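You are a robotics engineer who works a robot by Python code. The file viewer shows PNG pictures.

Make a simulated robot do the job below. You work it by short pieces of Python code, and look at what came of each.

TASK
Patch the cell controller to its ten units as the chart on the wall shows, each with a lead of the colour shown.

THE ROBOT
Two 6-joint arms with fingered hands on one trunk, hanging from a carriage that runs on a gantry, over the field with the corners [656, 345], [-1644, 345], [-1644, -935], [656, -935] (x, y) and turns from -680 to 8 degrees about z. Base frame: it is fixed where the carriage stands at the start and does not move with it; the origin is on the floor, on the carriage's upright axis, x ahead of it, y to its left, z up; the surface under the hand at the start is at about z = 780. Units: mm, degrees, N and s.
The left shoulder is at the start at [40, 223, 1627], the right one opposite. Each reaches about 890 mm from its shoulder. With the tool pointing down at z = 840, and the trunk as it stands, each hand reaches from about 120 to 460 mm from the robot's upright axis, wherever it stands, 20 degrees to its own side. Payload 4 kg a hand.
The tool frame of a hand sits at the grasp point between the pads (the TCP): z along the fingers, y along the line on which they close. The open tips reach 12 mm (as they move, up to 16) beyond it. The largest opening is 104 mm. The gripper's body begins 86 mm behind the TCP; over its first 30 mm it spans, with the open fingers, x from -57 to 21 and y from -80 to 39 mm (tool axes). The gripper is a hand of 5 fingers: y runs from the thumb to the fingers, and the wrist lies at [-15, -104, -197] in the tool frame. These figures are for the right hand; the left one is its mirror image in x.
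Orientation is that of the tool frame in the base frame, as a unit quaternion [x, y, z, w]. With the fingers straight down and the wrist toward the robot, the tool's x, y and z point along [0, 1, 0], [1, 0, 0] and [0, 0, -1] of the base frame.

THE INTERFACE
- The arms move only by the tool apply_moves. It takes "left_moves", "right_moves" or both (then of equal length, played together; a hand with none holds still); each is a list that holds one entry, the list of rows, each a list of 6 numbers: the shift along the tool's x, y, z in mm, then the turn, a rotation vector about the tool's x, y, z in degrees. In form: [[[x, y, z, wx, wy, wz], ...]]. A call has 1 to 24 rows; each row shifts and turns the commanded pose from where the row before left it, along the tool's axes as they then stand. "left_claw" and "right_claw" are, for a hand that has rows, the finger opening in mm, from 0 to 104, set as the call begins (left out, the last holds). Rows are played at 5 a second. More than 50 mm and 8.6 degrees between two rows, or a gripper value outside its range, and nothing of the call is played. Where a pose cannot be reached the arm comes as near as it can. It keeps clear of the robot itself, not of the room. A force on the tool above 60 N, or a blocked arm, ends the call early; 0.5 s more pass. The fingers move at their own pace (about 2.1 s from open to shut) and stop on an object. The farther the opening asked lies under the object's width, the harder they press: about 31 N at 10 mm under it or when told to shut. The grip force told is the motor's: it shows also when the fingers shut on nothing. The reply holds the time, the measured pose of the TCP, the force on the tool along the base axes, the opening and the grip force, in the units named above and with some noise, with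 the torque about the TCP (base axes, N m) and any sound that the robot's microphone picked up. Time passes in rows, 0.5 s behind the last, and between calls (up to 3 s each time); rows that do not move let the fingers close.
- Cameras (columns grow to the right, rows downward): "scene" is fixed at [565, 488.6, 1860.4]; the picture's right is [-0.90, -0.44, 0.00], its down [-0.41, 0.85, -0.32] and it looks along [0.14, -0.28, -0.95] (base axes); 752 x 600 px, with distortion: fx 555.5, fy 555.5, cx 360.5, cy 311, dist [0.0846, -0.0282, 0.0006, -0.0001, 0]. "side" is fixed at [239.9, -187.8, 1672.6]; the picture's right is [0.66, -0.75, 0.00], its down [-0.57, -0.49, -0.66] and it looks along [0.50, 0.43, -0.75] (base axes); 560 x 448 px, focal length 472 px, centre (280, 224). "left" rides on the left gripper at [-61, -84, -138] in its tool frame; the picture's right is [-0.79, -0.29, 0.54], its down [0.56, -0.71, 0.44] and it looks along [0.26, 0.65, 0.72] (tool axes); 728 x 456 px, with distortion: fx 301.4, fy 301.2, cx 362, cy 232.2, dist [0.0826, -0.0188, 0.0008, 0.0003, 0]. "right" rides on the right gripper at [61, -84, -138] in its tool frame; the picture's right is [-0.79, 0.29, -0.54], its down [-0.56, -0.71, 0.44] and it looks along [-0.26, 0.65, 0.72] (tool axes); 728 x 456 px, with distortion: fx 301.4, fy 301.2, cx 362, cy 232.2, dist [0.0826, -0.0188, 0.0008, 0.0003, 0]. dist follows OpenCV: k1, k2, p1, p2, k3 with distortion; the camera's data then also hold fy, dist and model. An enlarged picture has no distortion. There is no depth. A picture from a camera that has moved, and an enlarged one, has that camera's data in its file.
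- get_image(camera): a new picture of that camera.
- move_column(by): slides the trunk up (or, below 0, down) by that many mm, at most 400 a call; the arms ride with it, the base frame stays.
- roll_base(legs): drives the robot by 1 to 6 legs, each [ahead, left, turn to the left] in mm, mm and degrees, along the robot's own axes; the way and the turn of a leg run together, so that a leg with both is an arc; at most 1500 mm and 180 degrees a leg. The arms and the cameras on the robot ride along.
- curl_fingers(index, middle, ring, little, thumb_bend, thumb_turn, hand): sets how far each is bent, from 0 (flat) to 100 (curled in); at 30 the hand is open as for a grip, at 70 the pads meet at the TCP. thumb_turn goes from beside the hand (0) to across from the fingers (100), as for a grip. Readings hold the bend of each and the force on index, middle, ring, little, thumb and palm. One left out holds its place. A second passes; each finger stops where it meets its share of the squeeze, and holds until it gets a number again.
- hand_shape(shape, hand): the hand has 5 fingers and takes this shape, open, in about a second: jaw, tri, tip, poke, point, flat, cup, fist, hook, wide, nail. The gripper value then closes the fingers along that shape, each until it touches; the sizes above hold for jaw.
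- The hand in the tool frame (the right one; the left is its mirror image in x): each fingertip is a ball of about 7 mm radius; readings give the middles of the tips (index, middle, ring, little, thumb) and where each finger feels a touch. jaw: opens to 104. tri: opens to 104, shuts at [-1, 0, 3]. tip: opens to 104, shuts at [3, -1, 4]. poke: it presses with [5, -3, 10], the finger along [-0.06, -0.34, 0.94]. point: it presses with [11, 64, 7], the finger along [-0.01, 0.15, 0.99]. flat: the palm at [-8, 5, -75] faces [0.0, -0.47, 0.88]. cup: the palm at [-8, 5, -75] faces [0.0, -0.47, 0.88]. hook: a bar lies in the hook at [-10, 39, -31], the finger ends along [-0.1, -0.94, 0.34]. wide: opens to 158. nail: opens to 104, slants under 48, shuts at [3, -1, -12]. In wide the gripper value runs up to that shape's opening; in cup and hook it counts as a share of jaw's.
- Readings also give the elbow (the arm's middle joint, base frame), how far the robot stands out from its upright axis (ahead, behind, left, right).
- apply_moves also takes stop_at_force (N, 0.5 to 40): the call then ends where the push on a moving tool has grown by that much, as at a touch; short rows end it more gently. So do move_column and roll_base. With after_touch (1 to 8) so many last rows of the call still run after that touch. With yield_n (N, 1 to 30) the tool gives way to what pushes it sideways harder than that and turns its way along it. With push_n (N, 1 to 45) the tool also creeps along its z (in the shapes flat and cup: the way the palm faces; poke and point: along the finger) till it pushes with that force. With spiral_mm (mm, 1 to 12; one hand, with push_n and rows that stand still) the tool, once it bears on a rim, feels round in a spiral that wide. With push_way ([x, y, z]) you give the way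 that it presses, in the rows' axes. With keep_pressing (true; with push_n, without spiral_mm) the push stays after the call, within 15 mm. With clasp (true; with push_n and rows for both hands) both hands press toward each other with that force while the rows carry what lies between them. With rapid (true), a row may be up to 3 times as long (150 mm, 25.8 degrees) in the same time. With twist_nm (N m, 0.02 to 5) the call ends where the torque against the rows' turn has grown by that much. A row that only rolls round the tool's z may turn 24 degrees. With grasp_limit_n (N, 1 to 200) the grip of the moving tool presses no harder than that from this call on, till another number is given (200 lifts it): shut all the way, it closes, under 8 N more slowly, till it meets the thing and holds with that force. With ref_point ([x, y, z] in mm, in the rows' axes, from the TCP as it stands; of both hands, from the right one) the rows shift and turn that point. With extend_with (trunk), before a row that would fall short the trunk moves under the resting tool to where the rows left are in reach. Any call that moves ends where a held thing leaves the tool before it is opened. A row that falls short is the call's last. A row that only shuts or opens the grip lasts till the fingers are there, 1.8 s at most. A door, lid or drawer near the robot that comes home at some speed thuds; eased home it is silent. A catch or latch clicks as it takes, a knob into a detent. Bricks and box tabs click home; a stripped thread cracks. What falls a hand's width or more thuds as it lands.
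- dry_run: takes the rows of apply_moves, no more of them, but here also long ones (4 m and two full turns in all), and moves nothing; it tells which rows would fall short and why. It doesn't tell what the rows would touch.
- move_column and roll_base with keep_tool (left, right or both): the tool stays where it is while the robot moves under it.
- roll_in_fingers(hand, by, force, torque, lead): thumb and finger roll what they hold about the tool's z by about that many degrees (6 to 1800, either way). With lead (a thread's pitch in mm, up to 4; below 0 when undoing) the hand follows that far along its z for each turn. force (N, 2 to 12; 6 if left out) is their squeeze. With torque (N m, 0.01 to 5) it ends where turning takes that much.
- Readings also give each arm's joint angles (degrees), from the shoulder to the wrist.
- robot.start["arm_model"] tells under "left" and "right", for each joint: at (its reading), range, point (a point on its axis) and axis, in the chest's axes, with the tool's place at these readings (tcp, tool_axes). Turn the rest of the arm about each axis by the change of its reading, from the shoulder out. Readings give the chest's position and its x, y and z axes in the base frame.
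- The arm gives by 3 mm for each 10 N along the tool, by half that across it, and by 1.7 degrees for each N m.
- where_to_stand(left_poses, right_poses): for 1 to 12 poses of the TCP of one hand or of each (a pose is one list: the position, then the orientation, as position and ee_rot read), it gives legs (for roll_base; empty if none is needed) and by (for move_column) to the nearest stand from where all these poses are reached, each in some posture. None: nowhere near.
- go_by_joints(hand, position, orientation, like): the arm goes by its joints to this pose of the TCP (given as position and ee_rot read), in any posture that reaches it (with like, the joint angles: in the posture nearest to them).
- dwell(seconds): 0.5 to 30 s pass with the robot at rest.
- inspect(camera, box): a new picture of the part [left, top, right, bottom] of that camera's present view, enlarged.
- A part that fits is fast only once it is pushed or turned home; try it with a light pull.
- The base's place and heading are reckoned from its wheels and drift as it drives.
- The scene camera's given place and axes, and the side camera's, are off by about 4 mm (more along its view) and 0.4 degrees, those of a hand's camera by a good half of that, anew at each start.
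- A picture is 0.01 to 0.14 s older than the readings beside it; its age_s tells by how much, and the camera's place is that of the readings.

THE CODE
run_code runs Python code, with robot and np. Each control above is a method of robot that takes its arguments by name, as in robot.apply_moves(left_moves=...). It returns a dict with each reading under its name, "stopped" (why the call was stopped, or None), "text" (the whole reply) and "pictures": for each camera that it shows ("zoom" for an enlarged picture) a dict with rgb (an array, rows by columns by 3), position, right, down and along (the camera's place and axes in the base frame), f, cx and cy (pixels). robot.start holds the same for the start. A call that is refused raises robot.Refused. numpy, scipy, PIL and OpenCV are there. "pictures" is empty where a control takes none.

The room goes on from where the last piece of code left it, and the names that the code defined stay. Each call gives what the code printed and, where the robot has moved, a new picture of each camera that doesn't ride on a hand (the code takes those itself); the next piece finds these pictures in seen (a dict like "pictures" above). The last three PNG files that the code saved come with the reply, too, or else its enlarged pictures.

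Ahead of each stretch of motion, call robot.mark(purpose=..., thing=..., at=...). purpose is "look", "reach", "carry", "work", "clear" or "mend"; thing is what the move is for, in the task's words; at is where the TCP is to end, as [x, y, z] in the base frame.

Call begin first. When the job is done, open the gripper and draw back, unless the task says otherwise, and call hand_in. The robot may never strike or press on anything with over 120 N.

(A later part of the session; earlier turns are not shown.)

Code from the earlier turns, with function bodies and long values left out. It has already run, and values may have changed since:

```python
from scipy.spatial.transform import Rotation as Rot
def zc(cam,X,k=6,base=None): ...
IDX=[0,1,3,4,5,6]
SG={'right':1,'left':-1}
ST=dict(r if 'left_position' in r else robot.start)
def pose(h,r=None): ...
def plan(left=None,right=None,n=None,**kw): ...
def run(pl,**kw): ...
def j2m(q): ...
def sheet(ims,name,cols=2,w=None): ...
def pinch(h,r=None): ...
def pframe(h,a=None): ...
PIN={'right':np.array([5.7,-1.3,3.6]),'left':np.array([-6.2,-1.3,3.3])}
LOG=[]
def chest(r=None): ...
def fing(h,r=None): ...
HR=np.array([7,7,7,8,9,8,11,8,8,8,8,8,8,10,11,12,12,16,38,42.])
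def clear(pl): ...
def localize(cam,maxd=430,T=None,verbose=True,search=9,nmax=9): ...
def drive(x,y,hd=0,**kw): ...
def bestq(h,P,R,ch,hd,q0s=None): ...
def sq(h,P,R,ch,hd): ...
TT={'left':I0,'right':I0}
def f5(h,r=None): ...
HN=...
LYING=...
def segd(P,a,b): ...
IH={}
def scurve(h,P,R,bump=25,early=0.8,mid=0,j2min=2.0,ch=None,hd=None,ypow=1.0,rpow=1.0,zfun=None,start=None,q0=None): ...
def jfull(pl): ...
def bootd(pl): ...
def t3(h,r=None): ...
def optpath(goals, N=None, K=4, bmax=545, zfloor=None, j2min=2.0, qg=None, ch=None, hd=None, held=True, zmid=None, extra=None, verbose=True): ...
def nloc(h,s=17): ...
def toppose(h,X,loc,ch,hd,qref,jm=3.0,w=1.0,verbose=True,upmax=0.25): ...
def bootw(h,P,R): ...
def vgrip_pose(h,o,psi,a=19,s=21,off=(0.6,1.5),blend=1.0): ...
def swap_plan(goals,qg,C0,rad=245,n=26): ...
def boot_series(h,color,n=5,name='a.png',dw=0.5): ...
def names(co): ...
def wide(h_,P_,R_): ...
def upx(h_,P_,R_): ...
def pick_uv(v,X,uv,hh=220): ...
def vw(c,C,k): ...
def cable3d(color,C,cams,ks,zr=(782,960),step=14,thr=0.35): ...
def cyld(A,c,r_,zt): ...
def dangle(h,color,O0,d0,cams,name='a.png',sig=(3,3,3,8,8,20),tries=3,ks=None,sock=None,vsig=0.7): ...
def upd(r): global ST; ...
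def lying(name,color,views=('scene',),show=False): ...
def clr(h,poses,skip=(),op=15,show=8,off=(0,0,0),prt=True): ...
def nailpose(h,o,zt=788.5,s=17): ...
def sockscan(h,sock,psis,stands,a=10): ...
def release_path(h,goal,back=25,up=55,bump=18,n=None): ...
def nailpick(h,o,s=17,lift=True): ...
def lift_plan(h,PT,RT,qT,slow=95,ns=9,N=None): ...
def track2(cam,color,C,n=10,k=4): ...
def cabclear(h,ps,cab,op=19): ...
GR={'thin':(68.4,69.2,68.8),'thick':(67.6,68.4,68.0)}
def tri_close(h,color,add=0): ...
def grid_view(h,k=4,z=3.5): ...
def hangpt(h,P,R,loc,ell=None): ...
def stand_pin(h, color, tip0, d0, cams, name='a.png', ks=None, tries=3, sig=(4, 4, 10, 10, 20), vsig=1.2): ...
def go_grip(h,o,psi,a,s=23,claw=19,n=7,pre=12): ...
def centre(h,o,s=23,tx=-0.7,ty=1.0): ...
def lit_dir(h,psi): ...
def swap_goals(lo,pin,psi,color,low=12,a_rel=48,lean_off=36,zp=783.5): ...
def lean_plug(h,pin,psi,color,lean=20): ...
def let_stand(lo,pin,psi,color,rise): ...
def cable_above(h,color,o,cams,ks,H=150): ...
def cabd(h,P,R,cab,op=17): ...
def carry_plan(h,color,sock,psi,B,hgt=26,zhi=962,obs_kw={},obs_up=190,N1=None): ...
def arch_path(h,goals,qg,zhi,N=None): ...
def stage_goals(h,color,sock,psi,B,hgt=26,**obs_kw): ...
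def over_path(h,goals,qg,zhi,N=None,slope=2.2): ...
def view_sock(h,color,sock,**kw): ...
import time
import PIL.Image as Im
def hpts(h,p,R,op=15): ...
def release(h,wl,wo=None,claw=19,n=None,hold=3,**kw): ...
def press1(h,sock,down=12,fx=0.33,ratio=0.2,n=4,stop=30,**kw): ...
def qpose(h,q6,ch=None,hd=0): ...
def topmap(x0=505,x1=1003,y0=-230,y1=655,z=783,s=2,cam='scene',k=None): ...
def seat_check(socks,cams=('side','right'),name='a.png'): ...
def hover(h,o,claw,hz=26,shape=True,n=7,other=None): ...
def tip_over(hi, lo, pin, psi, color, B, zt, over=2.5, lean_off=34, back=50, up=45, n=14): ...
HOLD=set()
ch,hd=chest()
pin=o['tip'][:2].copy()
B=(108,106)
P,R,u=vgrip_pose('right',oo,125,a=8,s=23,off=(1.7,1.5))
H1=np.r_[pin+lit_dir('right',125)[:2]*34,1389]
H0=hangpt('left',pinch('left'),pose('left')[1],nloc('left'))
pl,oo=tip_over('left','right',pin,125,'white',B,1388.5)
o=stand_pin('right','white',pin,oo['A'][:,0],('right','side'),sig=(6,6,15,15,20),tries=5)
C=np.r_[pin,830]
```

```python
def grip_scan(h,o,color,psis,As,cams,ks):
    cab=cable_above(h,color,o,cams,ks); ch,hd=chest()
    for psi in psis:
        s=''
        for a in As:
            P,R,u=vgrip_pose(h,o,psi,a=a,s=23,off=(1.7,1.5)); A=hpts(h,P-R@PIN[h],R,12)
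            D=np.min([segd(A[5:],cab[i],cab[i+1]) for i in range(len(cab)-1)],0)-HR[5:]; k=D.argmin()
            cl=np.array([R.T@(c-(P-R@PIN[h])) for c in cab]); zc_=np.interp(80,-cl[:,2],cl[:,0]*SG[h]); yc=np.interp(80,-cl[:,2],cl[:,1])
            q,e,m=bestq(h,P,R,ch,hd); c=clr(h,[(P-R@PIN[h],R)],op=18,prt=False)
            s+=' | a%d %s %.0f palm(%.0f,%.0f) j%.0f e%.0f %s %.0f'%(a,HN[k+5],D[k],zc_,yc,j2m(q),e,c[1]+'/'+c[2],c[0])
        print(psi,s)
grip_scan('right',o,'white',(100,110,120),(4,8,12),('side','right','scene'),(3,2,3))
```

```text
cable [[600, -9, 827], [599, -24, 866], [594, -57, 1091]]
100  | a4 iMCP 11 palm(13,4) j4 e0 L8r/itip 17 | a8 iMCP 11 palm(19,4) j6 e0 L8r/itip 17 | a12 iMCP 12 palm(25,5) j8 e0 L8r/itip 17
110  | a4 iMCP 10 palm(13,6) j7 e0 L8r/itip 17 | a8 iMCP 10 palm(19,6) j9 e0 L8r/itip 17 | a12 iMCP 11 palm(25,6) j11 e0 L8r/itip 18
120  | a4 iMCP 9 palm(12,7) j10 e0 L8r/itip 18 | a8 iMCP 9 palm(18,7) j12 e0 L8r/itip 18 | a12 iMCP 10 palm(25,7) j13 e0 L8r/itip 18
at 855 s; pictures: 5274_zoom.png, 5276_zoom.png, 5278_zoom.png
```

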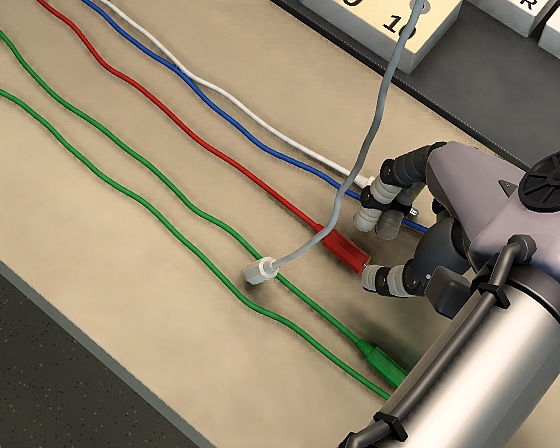

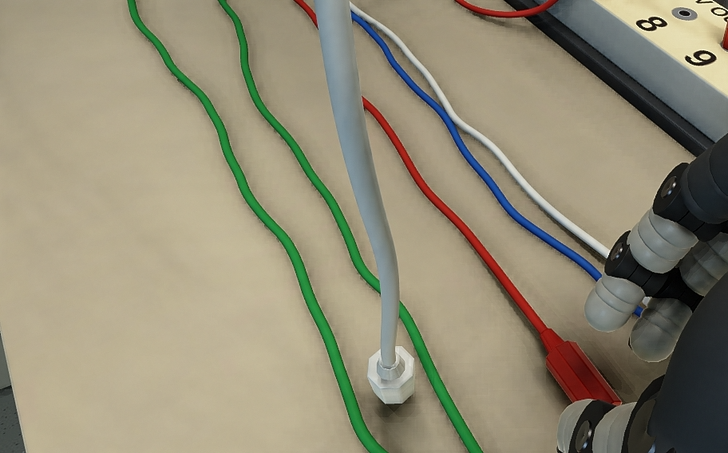

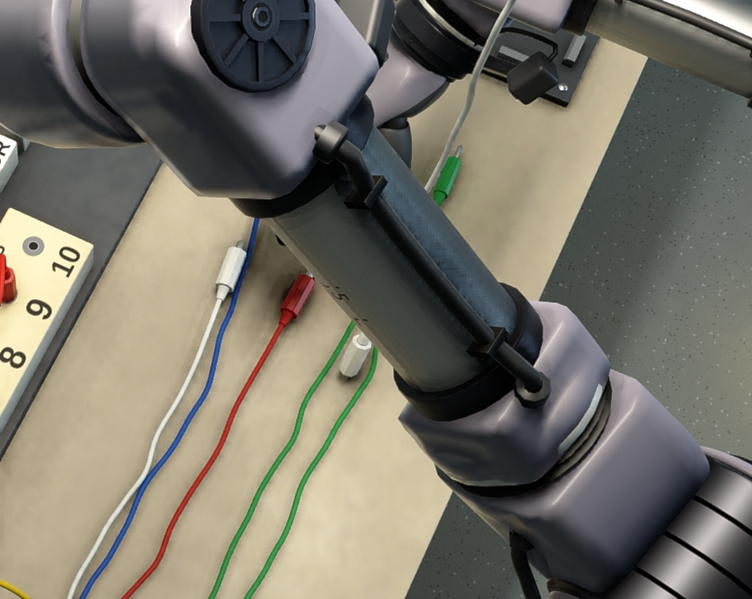

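```python
for k in ('L8l','L8r'): LYING.pop(k,None)
h='right'; color='white'
P,R,u=vgrip_pose(h,o,108,a=10,s=23,off=(1.7,1.5)); robot.mark(purpose='reach',thing='far plug of the white lead',at=[float(v) for v in P])
go_grip(h,o,108,10,claw=21)
TT[h]=localize(h,T=TT[h]) or TT[h]
o=stand_pin(h,color,o['tip'][:2],o['A'][:,0],('right','side','scene'),sig=(2,2,6,6,20))
```

```text
right 7 rows; end q [  3.  -2.  84.  43. -51. -25.] j2 margin 9.6 err 0.0 min|q6| 51 max joint step 6 row max 14 mm 4.1 deg
   right clear: >12
  right t 856.7 w 21.8 ff [0.0, 0.0, 0.1, 0.0, 0.0, 0.0] F [-0.7, -0.3, -0.6] grip pt [601.8  -8.1 809.5] []
right 12 marks, residual med 0.05 max 0.13 panel-odom at pinch [0.6  1.91 1.39] rot [ 0.15 -0.04 -0.08]
white pin at [603.7   7.2 780.9] dir [ 0.06  0.33 -0.94] tilt 20 sd [0.3 0.1 0.4 0.2] [(73, 104), (37, 46), (38, 57)] shift [ 0.6  0.1  0.5  0.9 -0.3]
   in tool: at tips level [ 0.6 -0.4] s 23.7 a 11 yaw -2
at 857 s; pictures: scene, side, a.png
```

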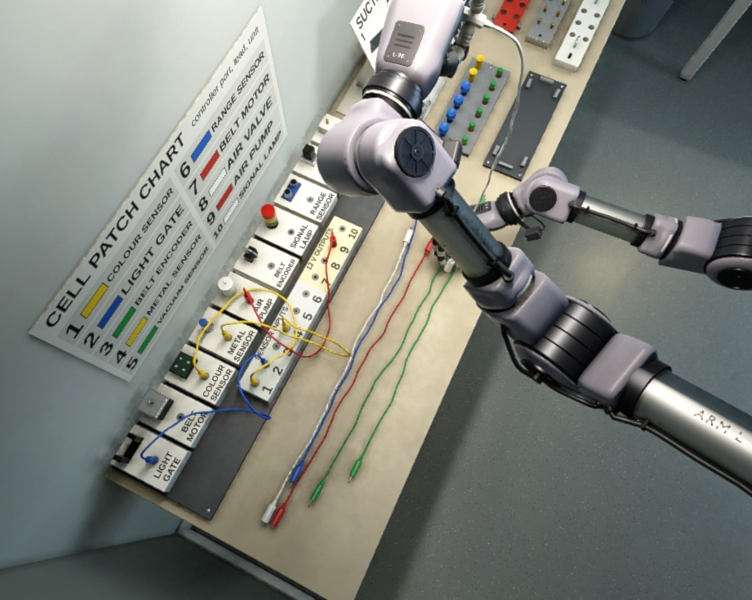

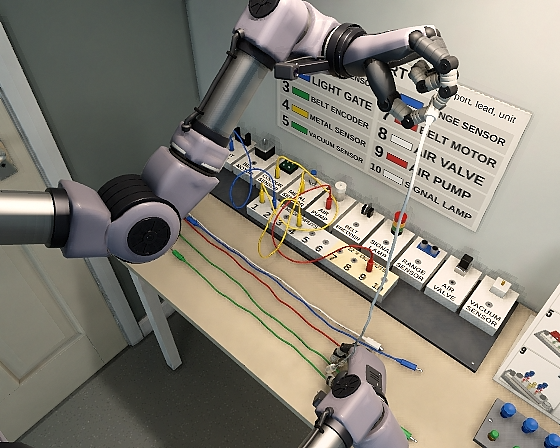

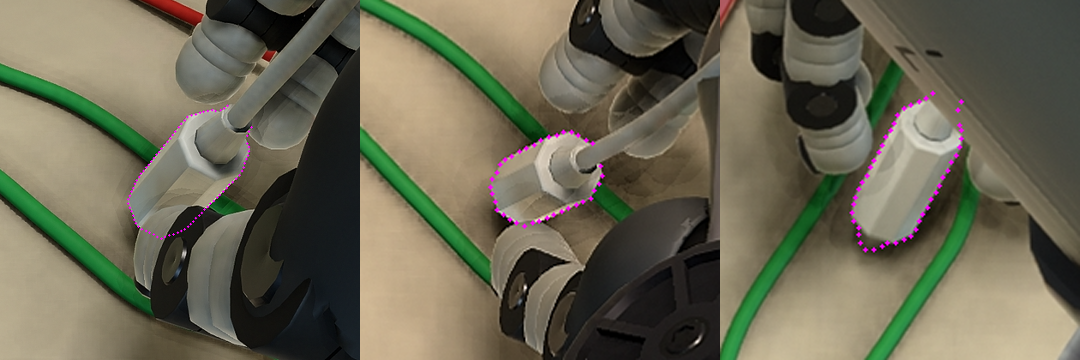

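```python
def centre(h,o,s=23,tx=-0.7,ty=1.0):
    c,t,d=o['c'],o['s'],o['dt']; X=c+d*(t-s); e=X-np.array([tx*SG[h],ty,3.5]); print('   shift in tool',e.round(1))
    upd(robot.apply_moves(**{h+'_moves':[[[float(v) for v in np.r_[e/2,0,0,0]]]*2]},grasp_limit_n=200))
centre(h,o); tri_close(h,color)
o2=stand_pin(h,color,o['tip'][:2],o['A'][:,0],('right','side','scene'),sig=(2,2,6,6,20))
```

```text
shift in tool [ 1.2 -1.4  0.7]
  right t 858.5 w 8.7 ff [5.4, 0.0, 0.2, 0.0, 5.2, 0.0] F [0.1, 0.3, 0.6] grip pt [600.2  -6.3 807.9] []
   tips [[6.0, 12.3, 4.9], [-9.9, 10.4, 3.6], [-0.8, -10.9, 3.1]] touch [[6.5, 7.8, 4.7], None, [0.4, -5.0, 2.7]] tq [-0.01, 0.0, 0.03]
white pin at [606.1   9.7 781.5] dir [ 0.07  0.35 -0.94] tilt 21 sd [0.3 0.1 0.4 0.2] [(71, 103), (30, 45), (33, 58)] shift [ 1.2 -0.3  3.2  3.2 -0.1]
   in tool: at tips level [0.2 3.7] s 22.2 a 10 yaw -1
at 859 s; pictures: scene, side, a.png
```

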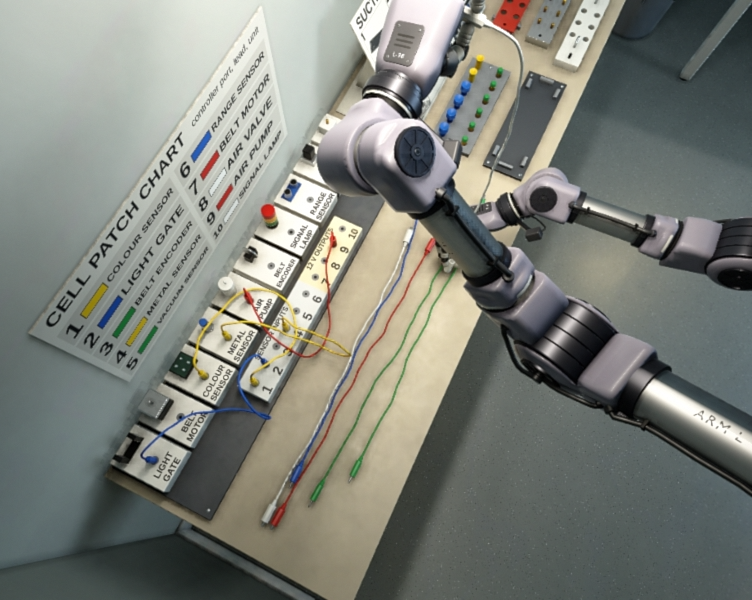

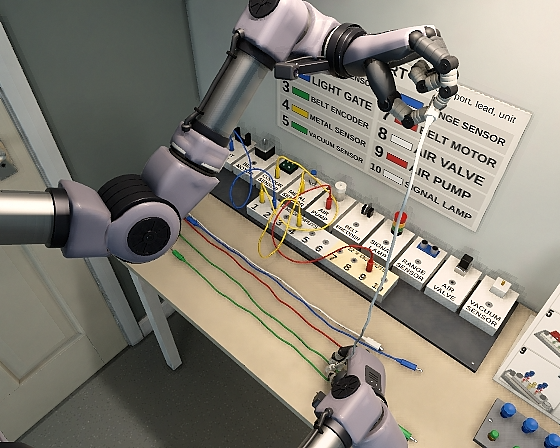

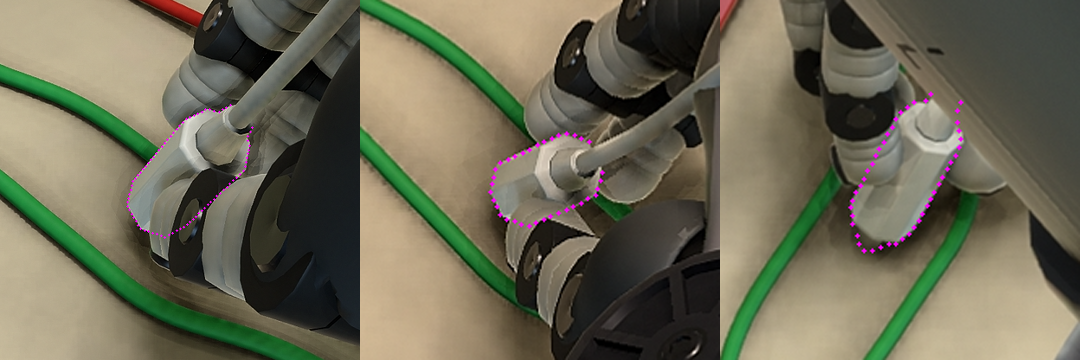

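```python
robot.mark(purpose='mend',thing='grip on the white plug',at=[float(v) for v in pose(h)[0]])
r=upd(robot.apply_moves(right_moves=[[[0]*6,[0]*6,[1.3,0,-0.5,0,0,0],[1.3,0,-0.5,0,0,0]]],right_claw=18)); f5(h); t3(h)
o=stand_pin(h,color,o['tip'][:2],o['A'][:,0],('right','side','scene'),sig=(2,2,6,6,20))
```

```text
right t 860.4 w 20.3 ff [0.1, 0.1, 0.0, 0.0, 0.0, 0.1] F [-0.3, 0.2, 0.0] grip pt [599.5  -5.8 809.6] []
   tips [[7.1, 17.3, 4.5], [-10.1, 16.3, 4.9], [-0.2, -16.8, 3.0]] touch [None, None, None] tq [-0.01, -0.01, -0.01]
white pin at [604.2   8.  781.2] dir [ 0.08  0.33 -0.94] tilt 20 sd [0.3 0.1 0.4 0.3] [(67, 102), (41, 46), (42, 57)] shift [ 0.9 -0.3  1.   1.4  0.1]
   in tool: at tips level [-1.3  1.3] s 23.0 a 12 yaw -1
at 860 s; pictures: scene, side, a.png
```

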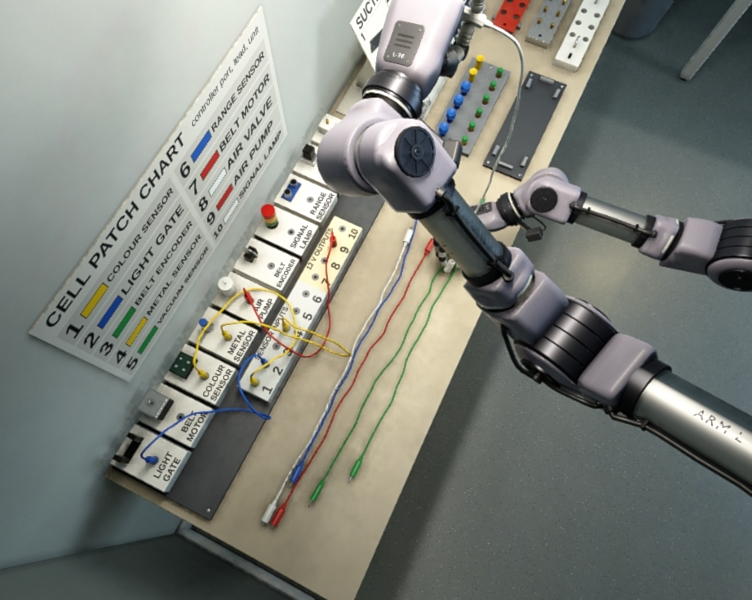

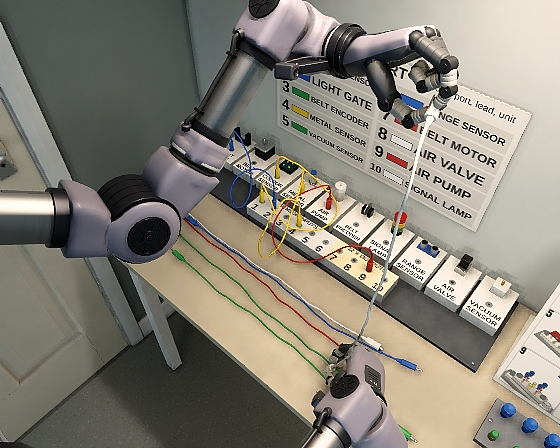

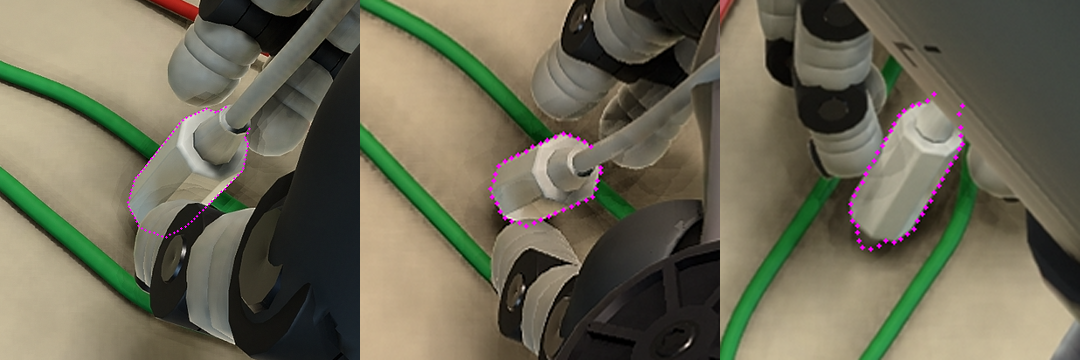

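```python
upd(robot.apply_moves(right_moves=[[[1.1,0,0,0,0,0]]]))
GR['thick']=(67.6,68.9,68.0); tri_close(h,color)
o2=stand_pin(h,color,o['tip'][:2],o['A'][:,0],('right','side','scene'),sig=(2,2,6,6,20))
```

```text
right t 862.1 w 8.0 ff [3.9, 1.2, 0.0, 0.0, 4.3, 0.0] F [-0.2, 0.1, 0.2] grip pt [599.4  -6.4 812.2] []
   tips [[5.6, 10.6, 4.1], [-9.7, 9.7, 3.8], [-0.3, -10.5, 4.0]] touch [[3.3, 7.5, 4.2], [-5.3, 5.0, 5.0], [0.4, -5.1, 4.3]] tq [-0.03, -0.01, 0.0]
white pin at [607.5  10.4 781.2] dir [ 0.12  0.36 -0.93] tilt 22 sd [0.4 0.2 0.4 0.3] [(52, 97), (33, 45), (29, 58)] shift [ 0.9 -0.2  2.5  2.7 -0.2]
   in tool: at tips level [-1.1  3.3] s 26.7 a 10 yaw 2
at 862 s; pictures: scene, side, a.png
```

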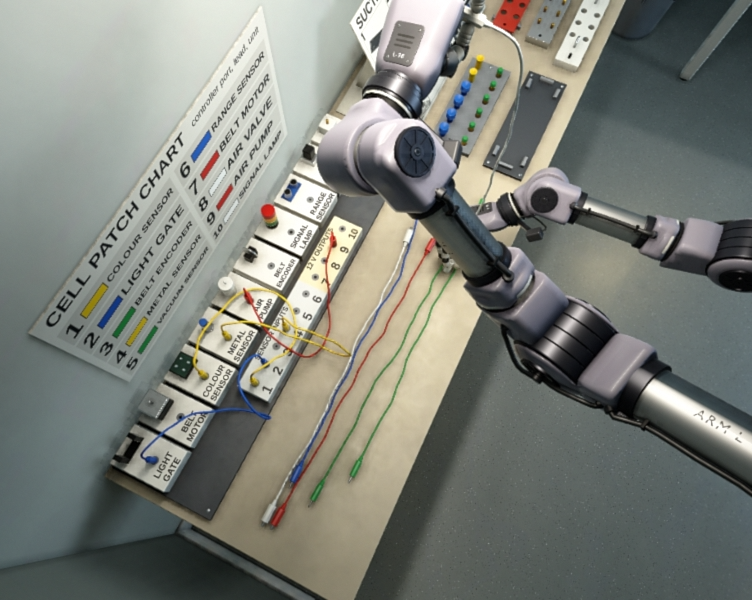

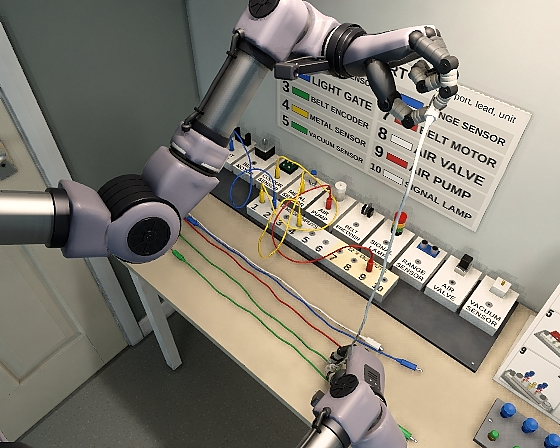

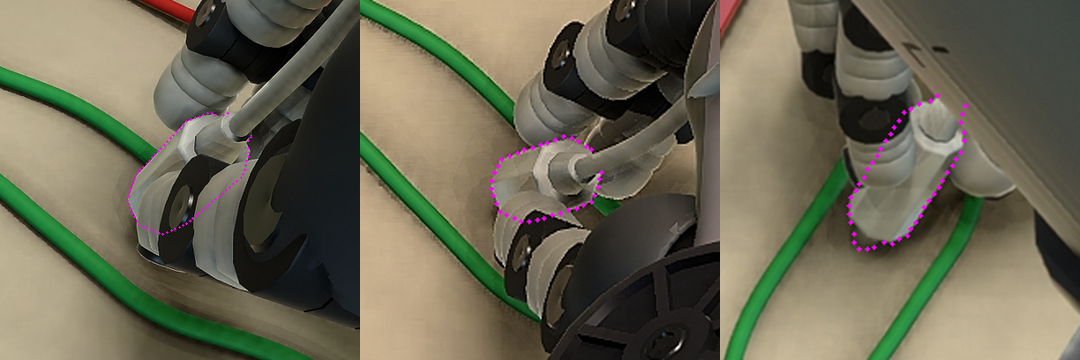

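```python
def set_loc(h,c,s,a,yaw=0):
    A=pframe(h,a+1e-6)@Rot.from_rotvec(np.radians([0,0,yaw])).as_matrix(); IH[h]=dict(loc=(np.array([c[0],c[1],3.5])+A[:,0]*s,A),T=TT[h])
set_loc('right',(-0.5,1.0),25,10.5); IH['left']=dict(loc=nloc('left'),T=TT['left']); HOLD={'right'}
ch,hd=chest(); pin2=np.array([566,ch[1]+52])
G,QG=swap_goals('left',pin2,130,color,a_rel=44,low=20,zp=789,lean_off=32)
C0=np.array([590,ch[1]-25,1095]); pl=swap_plan(G,QG,C0,rad=245); jfull(pl); clear(pl); bootd(pl); clr('left',pl['left'],op=11); clr('right',pl['right'],op=11)
print([bootw('right',p+R@PIN['right'],R).round(0).astype(int).tolist() for p,R in pl['right']][::2]); print([bootw('left',p+R@PIN['left'],R).round(0).astype(int).tolist() for p,R in pl['left']][::2])
```

```text
left [ 16  -5  61  53 -73 -37] e0 j7
top right [  38.  -16.   88.  117.  -91. -112.] j2 3.0 pinch [ 594.  223. 1361.] hang [ 587.  183. 1370.] pin dir [0.22 0.91 0.34] index side [-0.58  0.24 -0.78] z [0.09 0.97 0.23] wrist [ 649.   70. 1300.] cost 0.1
  left 29 rows; end q [ 16.  -5.  61.  53. -73. -37.] j2 margin 3.2 err 0.0 min|q6| 73 max joint step 8 row max 34 mm 6.3 deg
  right 29 rows; end q [  38.  -16.   88.  117.  -91. -112.] j2 margin 3.0 err 0.0 min|q6| 52 max joint step 7 row max 39 mm 7.4 deg
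  left lowest 783 lowest over panel 9999 max x 753 y -38..515
  right lowest 815 lowest over panel 9999 max x 713 y -328..230
  hands apart 305; pinch distance max 576
  boot to boot [540, 526, 514, 503, 493, 485, 479, 473, 469, 465, 462, 459, 457, 456, 455, 455, 456, 459, 463, 469, 476, 484, 493, 503, 512, 522, 531, 541, 546]
   left clear: table/lPIP 3 @28
   right clear: >8
[[598, -27, 836], [591, -87, 882], [585, -127, 934], [580, -152, 987], [576, -164, 1041], [574, -166, 1095], [572, -157, 1153], [571, -133, 1214], [572, -93, 1271], [575, -43, 1317], [578, 9, 1347], [582, 61, 1364], [586, 113, 1372], [590, 166, 1370], [593, 208, 1362]]
[[655, -9, 1373], [644, 48, 1375], [632, 106, 1366], [619, 164, 1345], [607, 217, 1312], [595, 262, 1268], [584, 296, 1216], [575, 318, 1158], [567, 328, 1097], [561, 324, 1035], [555, 305, 975], [551, 274, 920], [548, 230, 875], [545, 177, 840], [543, 131, 823]]
at 862 s; pictures: none, as the robot has not moved
```

```python
G,QG=swap_goals('left',pin2,130,color,a_rel=44,low=19,zp=791,lean_off=32); pl=swap_plan(G,QG,C0,rad=250); jfull(pl); bootd(pl); clr('left',pl['left'],op=11)
robot.mark(purpose='carry',thing='white lead: stand the other plug upright',at=[float(v) for v in pl['left'][-1][0]])
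r=run(pl); fing('left'); f5('right'); t3('right')
TT['left']=localize('left',T=TT['left']) or TT['left']
C=np.r_[pin2,805]; sheet([vw('left',C,2.5)['rgb'],vw('side',C,5)['rgb'],zc('right',pose('right')[0],3)['rgb'],vw('scene',C,6)['rgb']],'a.png',2)
```

```text
left [ 16  -5  62  53 -74 -37] e0 j7
top right [  38.  -16.   88.  117.  -91. -113.] j2 3.0 pinch [ 594.  223. 1362.] hang [ 587.  183. 1371.] pin dir [0.23 0.91 0.35] index side [-0.57  0.25 -0.78] z [0.1  0.97 0.24] wrist [ 648.   70. 1301.] cost 0.1
  left 29 rows; end q [ 16.  -5.  62.  53. -74. -37.] j2 margin 3.2 err 0.0 min|q6| 74 max joint step 8 row max 34 mm 6.4 deg
  right 29 rows; end q [  38.  -16.   88.  117.  -91. -113.] j2 margin 3.0 err 0.0 min|q6| 52 max joint step 7 row max 40 mm 7.5 deg
  boot to boot [540, 527, 516, 506, 497, 490, 484, 479, 476, 472, 470, 468, 466, 465, 464, 463, 464, 466, 470, 475, 482, 489, 497, 506, 514, 523, 532, 541, 545]
   left clear: table/lPIP 5 @28
  left bend [74.0, 100.0, 100.0, 100.0, 50.0, 100.0] tips [-7.2, 9.7, -12.3] [-0.2, -13.7, -14.3] ff 3.8 3.8 w 8.3 grip 4.9 F [0.0, -0.5, 0.3] touch [[-5.5, 4.1, -12.0], [-1.9, -9.0, -12.5]] tipsw [[582.4, 324.9, 1014.9], [573.8, 347.4, 1010.1]] stopped in row 22 (right hand): the held thing left the tool; the commanded pose is now the measured one
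  right t 866.9 w 7.8 ff [0.0, 0.1, 0.0, 0.0, 0.1, 0.0] F [0.9, -0.1, -0.9] grip pt [ 589.9  -17.5 1331. ] ['heard: thud', 'stopped in row 22 (right hand): the held thing left the tool; the commanded pose is now the measured one']
   tips [[6.0, 10.7, 4.2], [-9.7, 9.7, 3.8], [-0.1, -10.8, 3.2]] touch [None, None, None] tq [0.01, 0.01, 0.01]
left only 0 marks
at 867 s; pictures: scene, side, a.png
```

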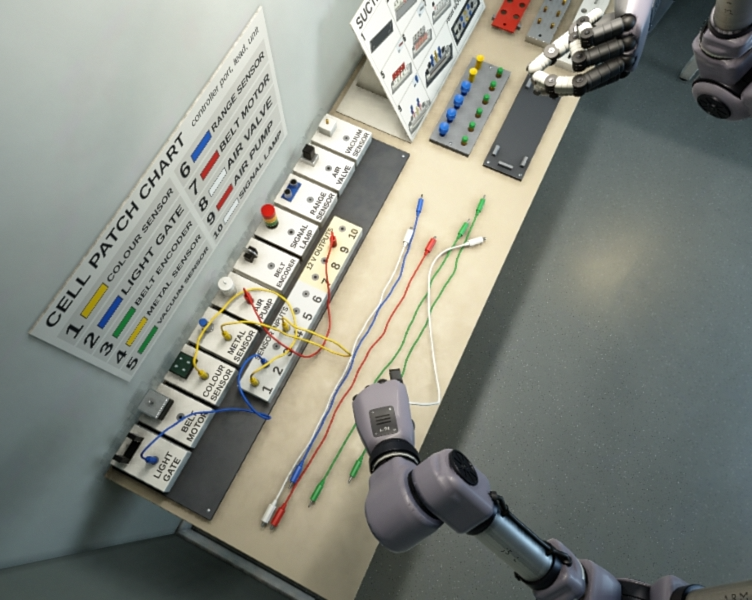

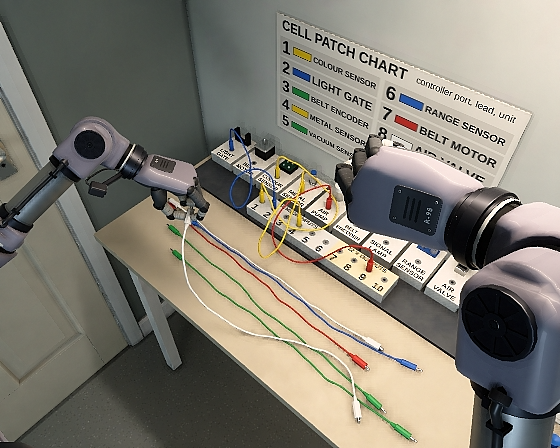

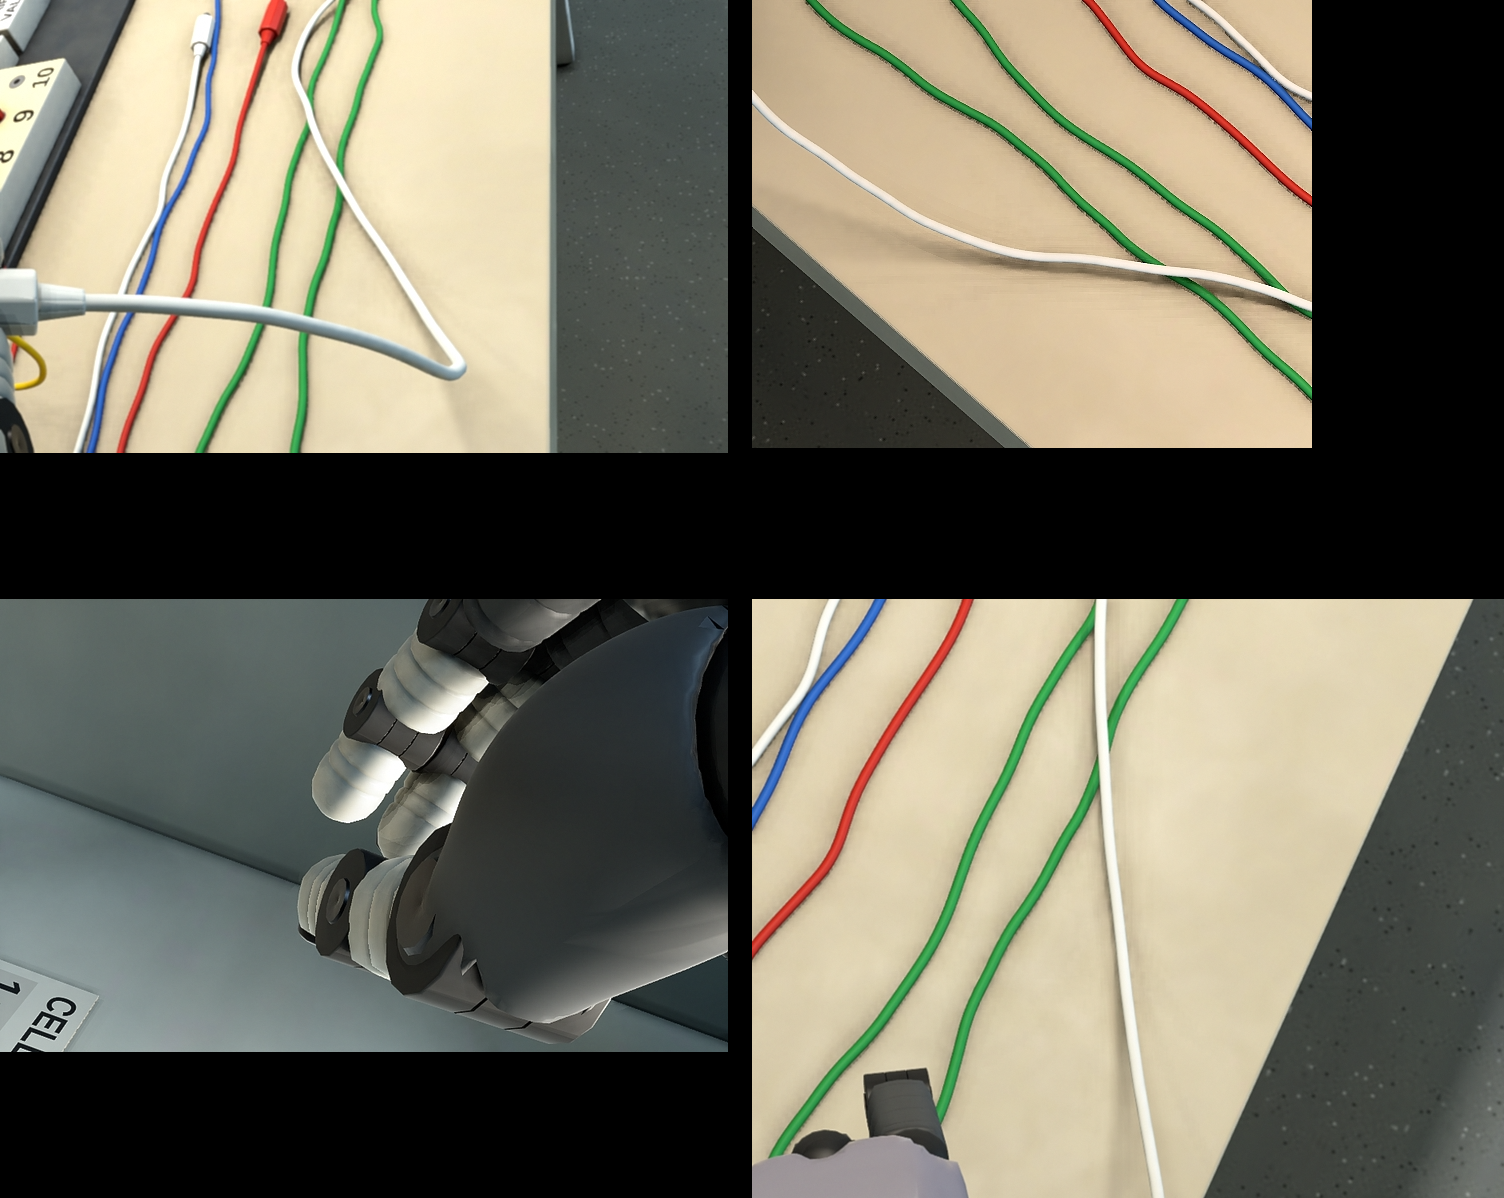

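```python
def loggrip(t0,t1,hs=('left','right')):
    for r in LOG:
        if t0<r['time_s']<t1:
            s='%.1f'%r['time_s']
            for h_ in hs:
                t=r[h_+'_fingertips']; f=r[h_+'_finger forces']
                s+=' | %s z%.0f'%(h_[0],r[h_+'_position'][2])
                if max(f)>0.8 and t[1][2]>0: s+=' I(%.1f,%.1f) M(%.1f,%.1f) T(%.1f,%.1f) f %.1f %.1f %.1f b%s'%(t[0][0],t[0][1],t[1][0],t[1][1],t[4][0],t[4][1],f[0],f[1],f[4],[int(r[h_+'_bend'][i]) for i in (0,1,4)])
            print(s,'LOST' if 'left the tool' in r['text'] else '')
loggrip(575,693)
```

```text
575.7 | l z885 | r z1409 I(5.0,-1.3) M(-9.9,4.8) T(-0.6,-6.4) f 0.0 5.5 7.0 b[71, 70, 70] 
578.7 | l z886 | r z1409 I(5.0,-1.3) M(-9.9,4.8) T(-0.6,-6.4) f 0.1 5.7 6.8 b[71, 70, 70] 
583.4 | l z885 I(-5.9,6.2) M(10.0,4.5) T(0.3,-8.2) f 5.1 4.2 9.2 b[70, 71, 69] | r z1409 I(5.0,-1.3) M(-9.9,4.8) T(-0.7,-4.4) f 0.0 5.6 7.0 b[71, 70, 70] 
587.6 | l z926 I(-5.9,5.3) M(9.1,5.5) T(-0.2,-8.1) f 4.5 4.1 8.0 b[68, 71, 70] | r z899 I(5.4,-0.1) M(-9.5,4.8) T(-0.7,-4.4) f 0.1 4.8 0.0 b[71, 70, 70] 
589.0 | l z926 I(-5.9,5.3) M(9.1,5.5) T(-0.2,-8.1) f 4.6 4.2 8.0 b[68, 71, 70] | r z874 I(5.7,-1.0) M(-9.5,4.8) T(-0.7,-4.4) f 0.0 5.4 0.0 b[71, 70, 70] 
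590.7 | l z926 I(-5.9,5.3) M(9.1,5.5) T(-0.2,-8.1) f 4.7 4.4 8.1 b[68, 71, 70] | r z869 I(5.7,-1.0) M(-9.5,4.8) T(-0.7,-4.4) f 0.0 8.6 0.0 b[71, 70, 70] 
591.8 | l z926 I(-5.9,5.3) M(9.1,5.5) T(-0.2,-8.1) f 4.6 4.3 8.1 b[69, 71, 70] | r z868 
595.9 | l z1388 I(-5.9,5.3) M(9.9,4.1) T(0.8,-8.0) f 3.3 2.9 5.3 b[68, 71, 70] | r z872 
599.5 | l z1387 I(-5.9,5.3) M(9.9,4.1) T(0.8,-8.0) f 3.3 2.9 5.3 b[68, 71, 70] | r z872 
601.5 | l z1387 I(-5.9,5.3) M(9.9,4.1) T(0.8,-8.0) f 3.3 3.0 5.2 b[68, 71, 70] | r z872 
609.8 | l z1387 I(-5.9,5.3) M(9.9,4.1) T(0.9,-8.2) f 3.2 3.2 5.1 b[68, 71, 70] | r z872 
611.0 | l z1388 I(-5.9,5.3) M(9.9,4.1) T(0.6,-8.5) f 3.2 2.9 5.1 b[68, 71, 70] | r z894 
612.6 | l z1388 I(-5.9,5.3) M(9.9,4.1) T(0.6,-8.5) f 3.4 2.7 5.1 b[68, 71, 70] | r z894 
616.6 | l z1387 I(-5.9,5.3) M(9.9,4.1) T(1.1,-8.8) f 3.2 2.8 5.2 b[68, 71, 70] | r z894 
619.1 | l z1387 I(-5.9,5.3) M(9.9,4.1) T(1.1,-8.8) f 3.3 2.8 5.1 b[68, 71, 70] | r z894 
628.4 | l z1387 I(-5.9,5.3) M(9.9,4.1) T(1.1,-8.8) f 3.2 2.9 5.1 b[68, 71, 70] | r z894 
629.2 | l z1387 I(-5.9,5.3) M(9.9,4.1) T(1.1,-8.8) f 3.3 2.9 5.1 b[68, 71, 70] | r z894 
633.0 | l z1387 I(-5.9,5.3) M(9.9,4.1) T(1.1,-8.8) f 3.3 2.9 5.0 b[68, 71, 70] | r z873 
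634.0 | l z1387 I(-5.9,5.3) M(9.9,4.1) T(1.1,-8.8) f 3.4 2.8 5.1 b[68, 71, 70] | r z873 
634.8 | l z1387 I(-5.9,5.3) M(9.9,4.1) T(1.1,-8.8) f 3.3 2.9 5.1 b[68, 71, 70] | r z873 
637.3 | l z1387 I(-5.9,5.3) M(9.9,4.1) T(1.1,-8.8) f 3.3 2.9 5.1 b[68, 71, 70] | r z875 I(5.4,4.7) M(-10.2,-1.3) T(0.0,-2.6) f 1.4 1.5 0.1 b[70, 72, 70] 
638.6 | l z1387 I(-5.9,5.3) M(9.9,4.1) T(1.1,-8.8) f 3.3 2.9 5.1 b[68, 71, 70] | r z875 
639.5 | l z1387 I(-5.9,5.3) M(9.9,4.1) T(1.1,-8.8) f 3.3 2.8 5.1 b[68, 71, 70] | r z875 
642.0 | l z1387 I(-5.9,5.3) M(9.9,4.1) T(1.1,-8.8) f 3.4 2.9 5.1 b[68, 71, 70] | r z875 
642.5 | l z1387 I(-5.9,5.3) M(9.9,4.1) T(1.1,-8.8) f 3.4 2.9 5.1 b[68, 71, 70] | r z875 
643.3 | l z1387 I(-5.9,5.3) M(9.9,4.1) T(1.1,-8.8) f 3.3 2.9 5.2 b[68, 71, 70] | r z875 
644.4 | l z1387 I(-5.9,5.3) M(9.9,4.1) T(1.1,-8.8) f 3.3 3.0 5.1 b[68, 71, 70] | r z862 
645.1 | l z1387 I(-5.9,5.3) M(9.9,4.1) T(1.1,-8.8) f 3.4 2.9 5.1 b[68, 71, 70] | r z862 
646.3 | l z1387 I(-5.9,5.3) M(9.9,4.1) T(1.6,-7.8) f 3.2 2.9 5.1 b[68, 71, 70] | r z862 I(5.7,11.5) M(-10.7,9.3) T(-0.3,-10.5) f 4.0 2.3 5.2 b[66, 68, 68] 
647.3 | l z1387 I(-5.9,5.3) M(9.9,4.1) T(1.6,-7.8) f 3.3 2.8 5.2 b[68, 71, 70] | r z862 I(5.7,11.5) M(-9.3,8.7) T(-0.3,-10.5) f 4.1 2.5 5.2 b[66, 69, 68] 
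651.8 | l z924 I(-5.9,5.3) M(9.1,-0.1) T(1.8,-6.5) f 4.3 1.7 4.7 b[69, 72, 70] | r z881 I(5.7,11.5) M(-9.3,8.7) T(-0.3,-10.5) f 4.0 2.6 5.1 b[66, 69, 68] 
653.0 | l z924 | r z880 I(5.7,11.5) M(-9.3,8.7) T(-0.3,-10.5) f 3.9 2.6 5.2 b[66, 69, 68] 
654.1 | l z924 | r z861 I(5.7,11.5) M(-9.3,8.7) T(-0.3,-10.5) f 3.8 2.5 5.2 b[66, 69, 68] 
654.6 | l z924 | r z862 I(5.7,11.5) M(-9.3,8.7) T(-0.3,-10.5) f 4.0 2.6 5.2 b[66, 69, 68] 
655.5 | l z924 | r z862 I(5.7,11.5) M(-9.3,8.7) T(-0.3,-10.5) f 4.0 2.6 5.1 b[66, 69, 68] 
657.5 | l z924 | r z857 I(5.7,11.5) M(-9.3,8.7) T(0.7,-10.3) f 4.1 2.9 5.4 b[67, 69, 68] 
658.4 | l z924 | r z856 I(5.7,8.8) M(-10.1,5.4) T(0.3,-10.5) f 8.8 16.0 20.7 b[67, 71, 70] 
659.4 | l z925 | r z854 I(6.9,10.5) M(-10.1,5.4) T(1.0,-11.2) f 10.2 18.1 20.9 b[67, 71, 70] 
660.5 | l z925 | r z848 I(6.8,8.5) M(-10.4,4.4) T(0.3,-11.9) f 10.0 16.6 17.6 b[68, 71, 66] 
661.6 | l z925 | r z847 I(5.0,11.1) M(-10.2,7.1) T(-0.2,-10.3) f 10.2 18.3 17.8 b[66, 70, 67] 
662.2 | l z925 | r z847 I(5.0,11.1) M(-10.2,7.1) T(-0.2,-10.3) f 10.1 17.5 17.6 b[66, 70, 67] 
665.7 | l z924 | r z928 
669.3 | l z924 | r z926 
672.6 | l z918 | r z926 
674.3 | l z887 | r z926 
675.8 | l z886 | r z926 
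677.2 | l z883 | r z926 
679.0 | l z882 | r z926 
682.8 | l z883 | r z926 
684.4 | l z886 | r z926 
685.8 | l z878 | r z926 
687.3 | l z871 I(-6.0,7.2) M(9.5,4.7) T(-1.1,-9.3) f 1.3 1.9 1.0 b[70, 71, 69] | r z926 
688.8 | l z867 I(-5.6,6.7) M(9.7,4.5) T(0.0,-7.7) f 0.7 4.4 1.4 b[70, 71, 69] | r z926 
690.1 | l z858 | r z928 
691.8 | l z857 | r z928
at 867 s; pictures: none, as the robot has not moved
```

```python
v=vw('scene',np.array([560,-90,785.]),6); Im.fromarray(topmap(505,760,-230,400,s=2.5)).save('b.png')
ch,hd=chest(); HOLD=set()
PT,RT,qT=toppose('left',[585,ch[1]-15,1375],nloc('left'),ch,hd,[56,-18,0,83,74,-78,-27])
gr=qpose('right',[-17,10,125,36,-73,-9]); gr=(gr[0]+[0,0,10],gr[1]); qr=np.zeros(7); qr[IDX]=[-17,10,125,36,-73,-9]
def exf(h_,P,R):
    if h_=='right': return np.array([max(P[0]-np.interp(P[2],[950,1250],[465,600]),0)/5,max(P[1]+60,0)/8*(P[2]<1290)])
    return np.zeros(2)
pl=optpath({'left':(PT-[0,0,110],RT),'right':gr},qg={'left':qT,'right':qr},held=False,zmid={'left':1000,'right':925},extra=exf)
jfull(pl); clear(pl)
print([(p+R@PIN['right']).round(0).astype(int).tolist() for p,R in pl['right']][::2]); print([(p+R@PIN['left']).round(0).astype(int).tolist() for p,R in pl['left']][::2])
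```

```text
top left [ 46.  -5.  96.  91. -89. -24.] j2 15.9 pinch [ 637.   74. 1345.] hang [ 585.   92. 1375.] pin dir [ 0.97 -0.08 -0.25] index side [-0.97  0.08  0.25] z [-0.2  -0.83 -0.52] wrist [ 677.  241. 1364.] cost 0.1
  left 18 rows; end q [ 37.  -4.  91.  91. -90. -38.] j2 margin 13.7 err 0.0 min|q6| 78 max joint step 3 row max 21 mm 3.3 deg
  right 18 rows; end q [-17.  10. 127.  36. -74.  -8.] j2 margin 21.4 err 0.5 min|q6| 60 max joint step 6 row max 26 mm 7.5 deg
  left lowest 993 lowest over panel 9999 max x 722 y 57..511
  right lowest 922 lowest over panel 9999 max x 599 y -273..4
  hands apart 221; pinch distance max 470
[[585, -26, 1312], [569, -47, 1267], [554, -62, 1222], [538, -72, 1176], [522, -78, 1129], [506, -81, 1083], [492, -83, 1036], [480, -84, 989], [470, -85, 941]]
[[580, 322, 1004], [587, 292, 1032], [594, 262, 1060], [601, 232, 1088], [608, 202, 1116], [615, 172, 1144], [621, 142, 1172], [628, 112, 1200], [635, 82, 1228]]
at 868 s; pictures: b.png
```

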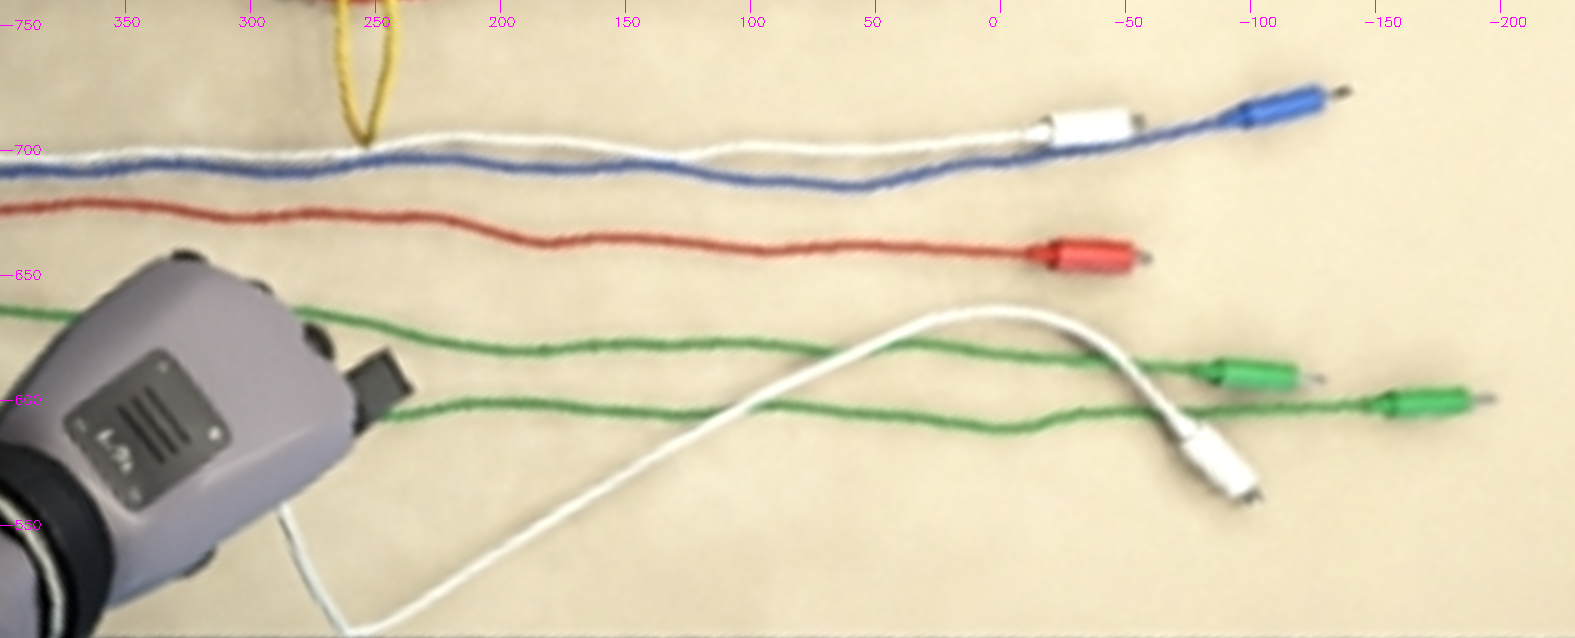

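```python
PT,RT,qT=toppose('left',[574,ch[1]-15,1376],nloc('left'),ch,hd,[56,-18,0,83,74,-78,-27])
pl=optpath({'left':(PT-[0,0,110],RT),'right':gr},qg={'left':qT,'right':qr},held=False,zmid={'left':1000,'right':925},extra=exf); jfull(pl)
robot.mark(purpose='mend',thing='fallen white plug',at=[float(v) for v in PT])
r=run(pl,right_claw=21); fing('left')
p,R=pl['left'][-1]; w=np.linspace(1.6,0.45,11); zs=np.cumsum(w)/w.sum()*110
r=run({'left':[(pose('left')[0]+[0,0,z],pose('left')[1]) for z in zs]}); fing('left')
print(hangpt('left',pinch('left'),pose('left')[1],nloc('left')))
C=np.array([570,10,800.]); v=vw('side',C,4); Im.fromarray(v['rgb']).save('a.png'); vs0=v
```

```text
top left [ 45.  -5.  97.  93. -90. -24.] j2 15.6 pinch [ 625.   72. 1347.] hang [ 574.   92. 1376.] pin dir [ 0.96 -0.12 -0.25] index side [-0.96  0.12  0.25] z [-0.23 -0.83 -0.5 ] wrist [ 672.  238. 1362.] cost 0.1
  left 18 rows; end q [ 36.  -5.  91.  93. -91. -38.] j2 margin 13.1 err 0.0 min|q6| 78 max joint step 3 row max 21 mm 3.4 deg
  right 18 rows; end q [-17.  10. 127.  36. -74.  -8.] j2 margin 21.4 err 0.5 min|q6| 60 max joint step 6 row max 26 mm 7.5 deg
  left bend [74.0, 100.0, 100.0, 100.0, 50.0, 100.0] tips [-7.2, 9.7, -12.3] [-1.5, -14.2, -12.9] ff 4.1 4.4 w 8.3 grip 4.9 F [0.1, 0.4, -0.2] touch [[-5.4, 3.5, -12.2], [-2.8, -8.6, -12.5]] tipsw [[627.3, 79.6, 1254.2], [629.5, 92.3, 1233.3]] 
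  left bend [74.0, 100.0, 100.0, 100.0, 50.0, 100.0] tips [-7.2, 9.7, -12.3] [-1.5, -14.2, -12.9] ff 4.2 4.4 w 8.2 grip 5.2 F [0.5, -1.2, -0.2] touch [[-4.7, 3.9, -11.9], [-2.8, -9.2, -12.0]] tipsw [[630.0, 78.3, 1363.8], [632.2, 91.1, 1342.9]] 
[ 574.76   90.72 1375.68]
at 875 s; pictures: scene, side, a.png
```

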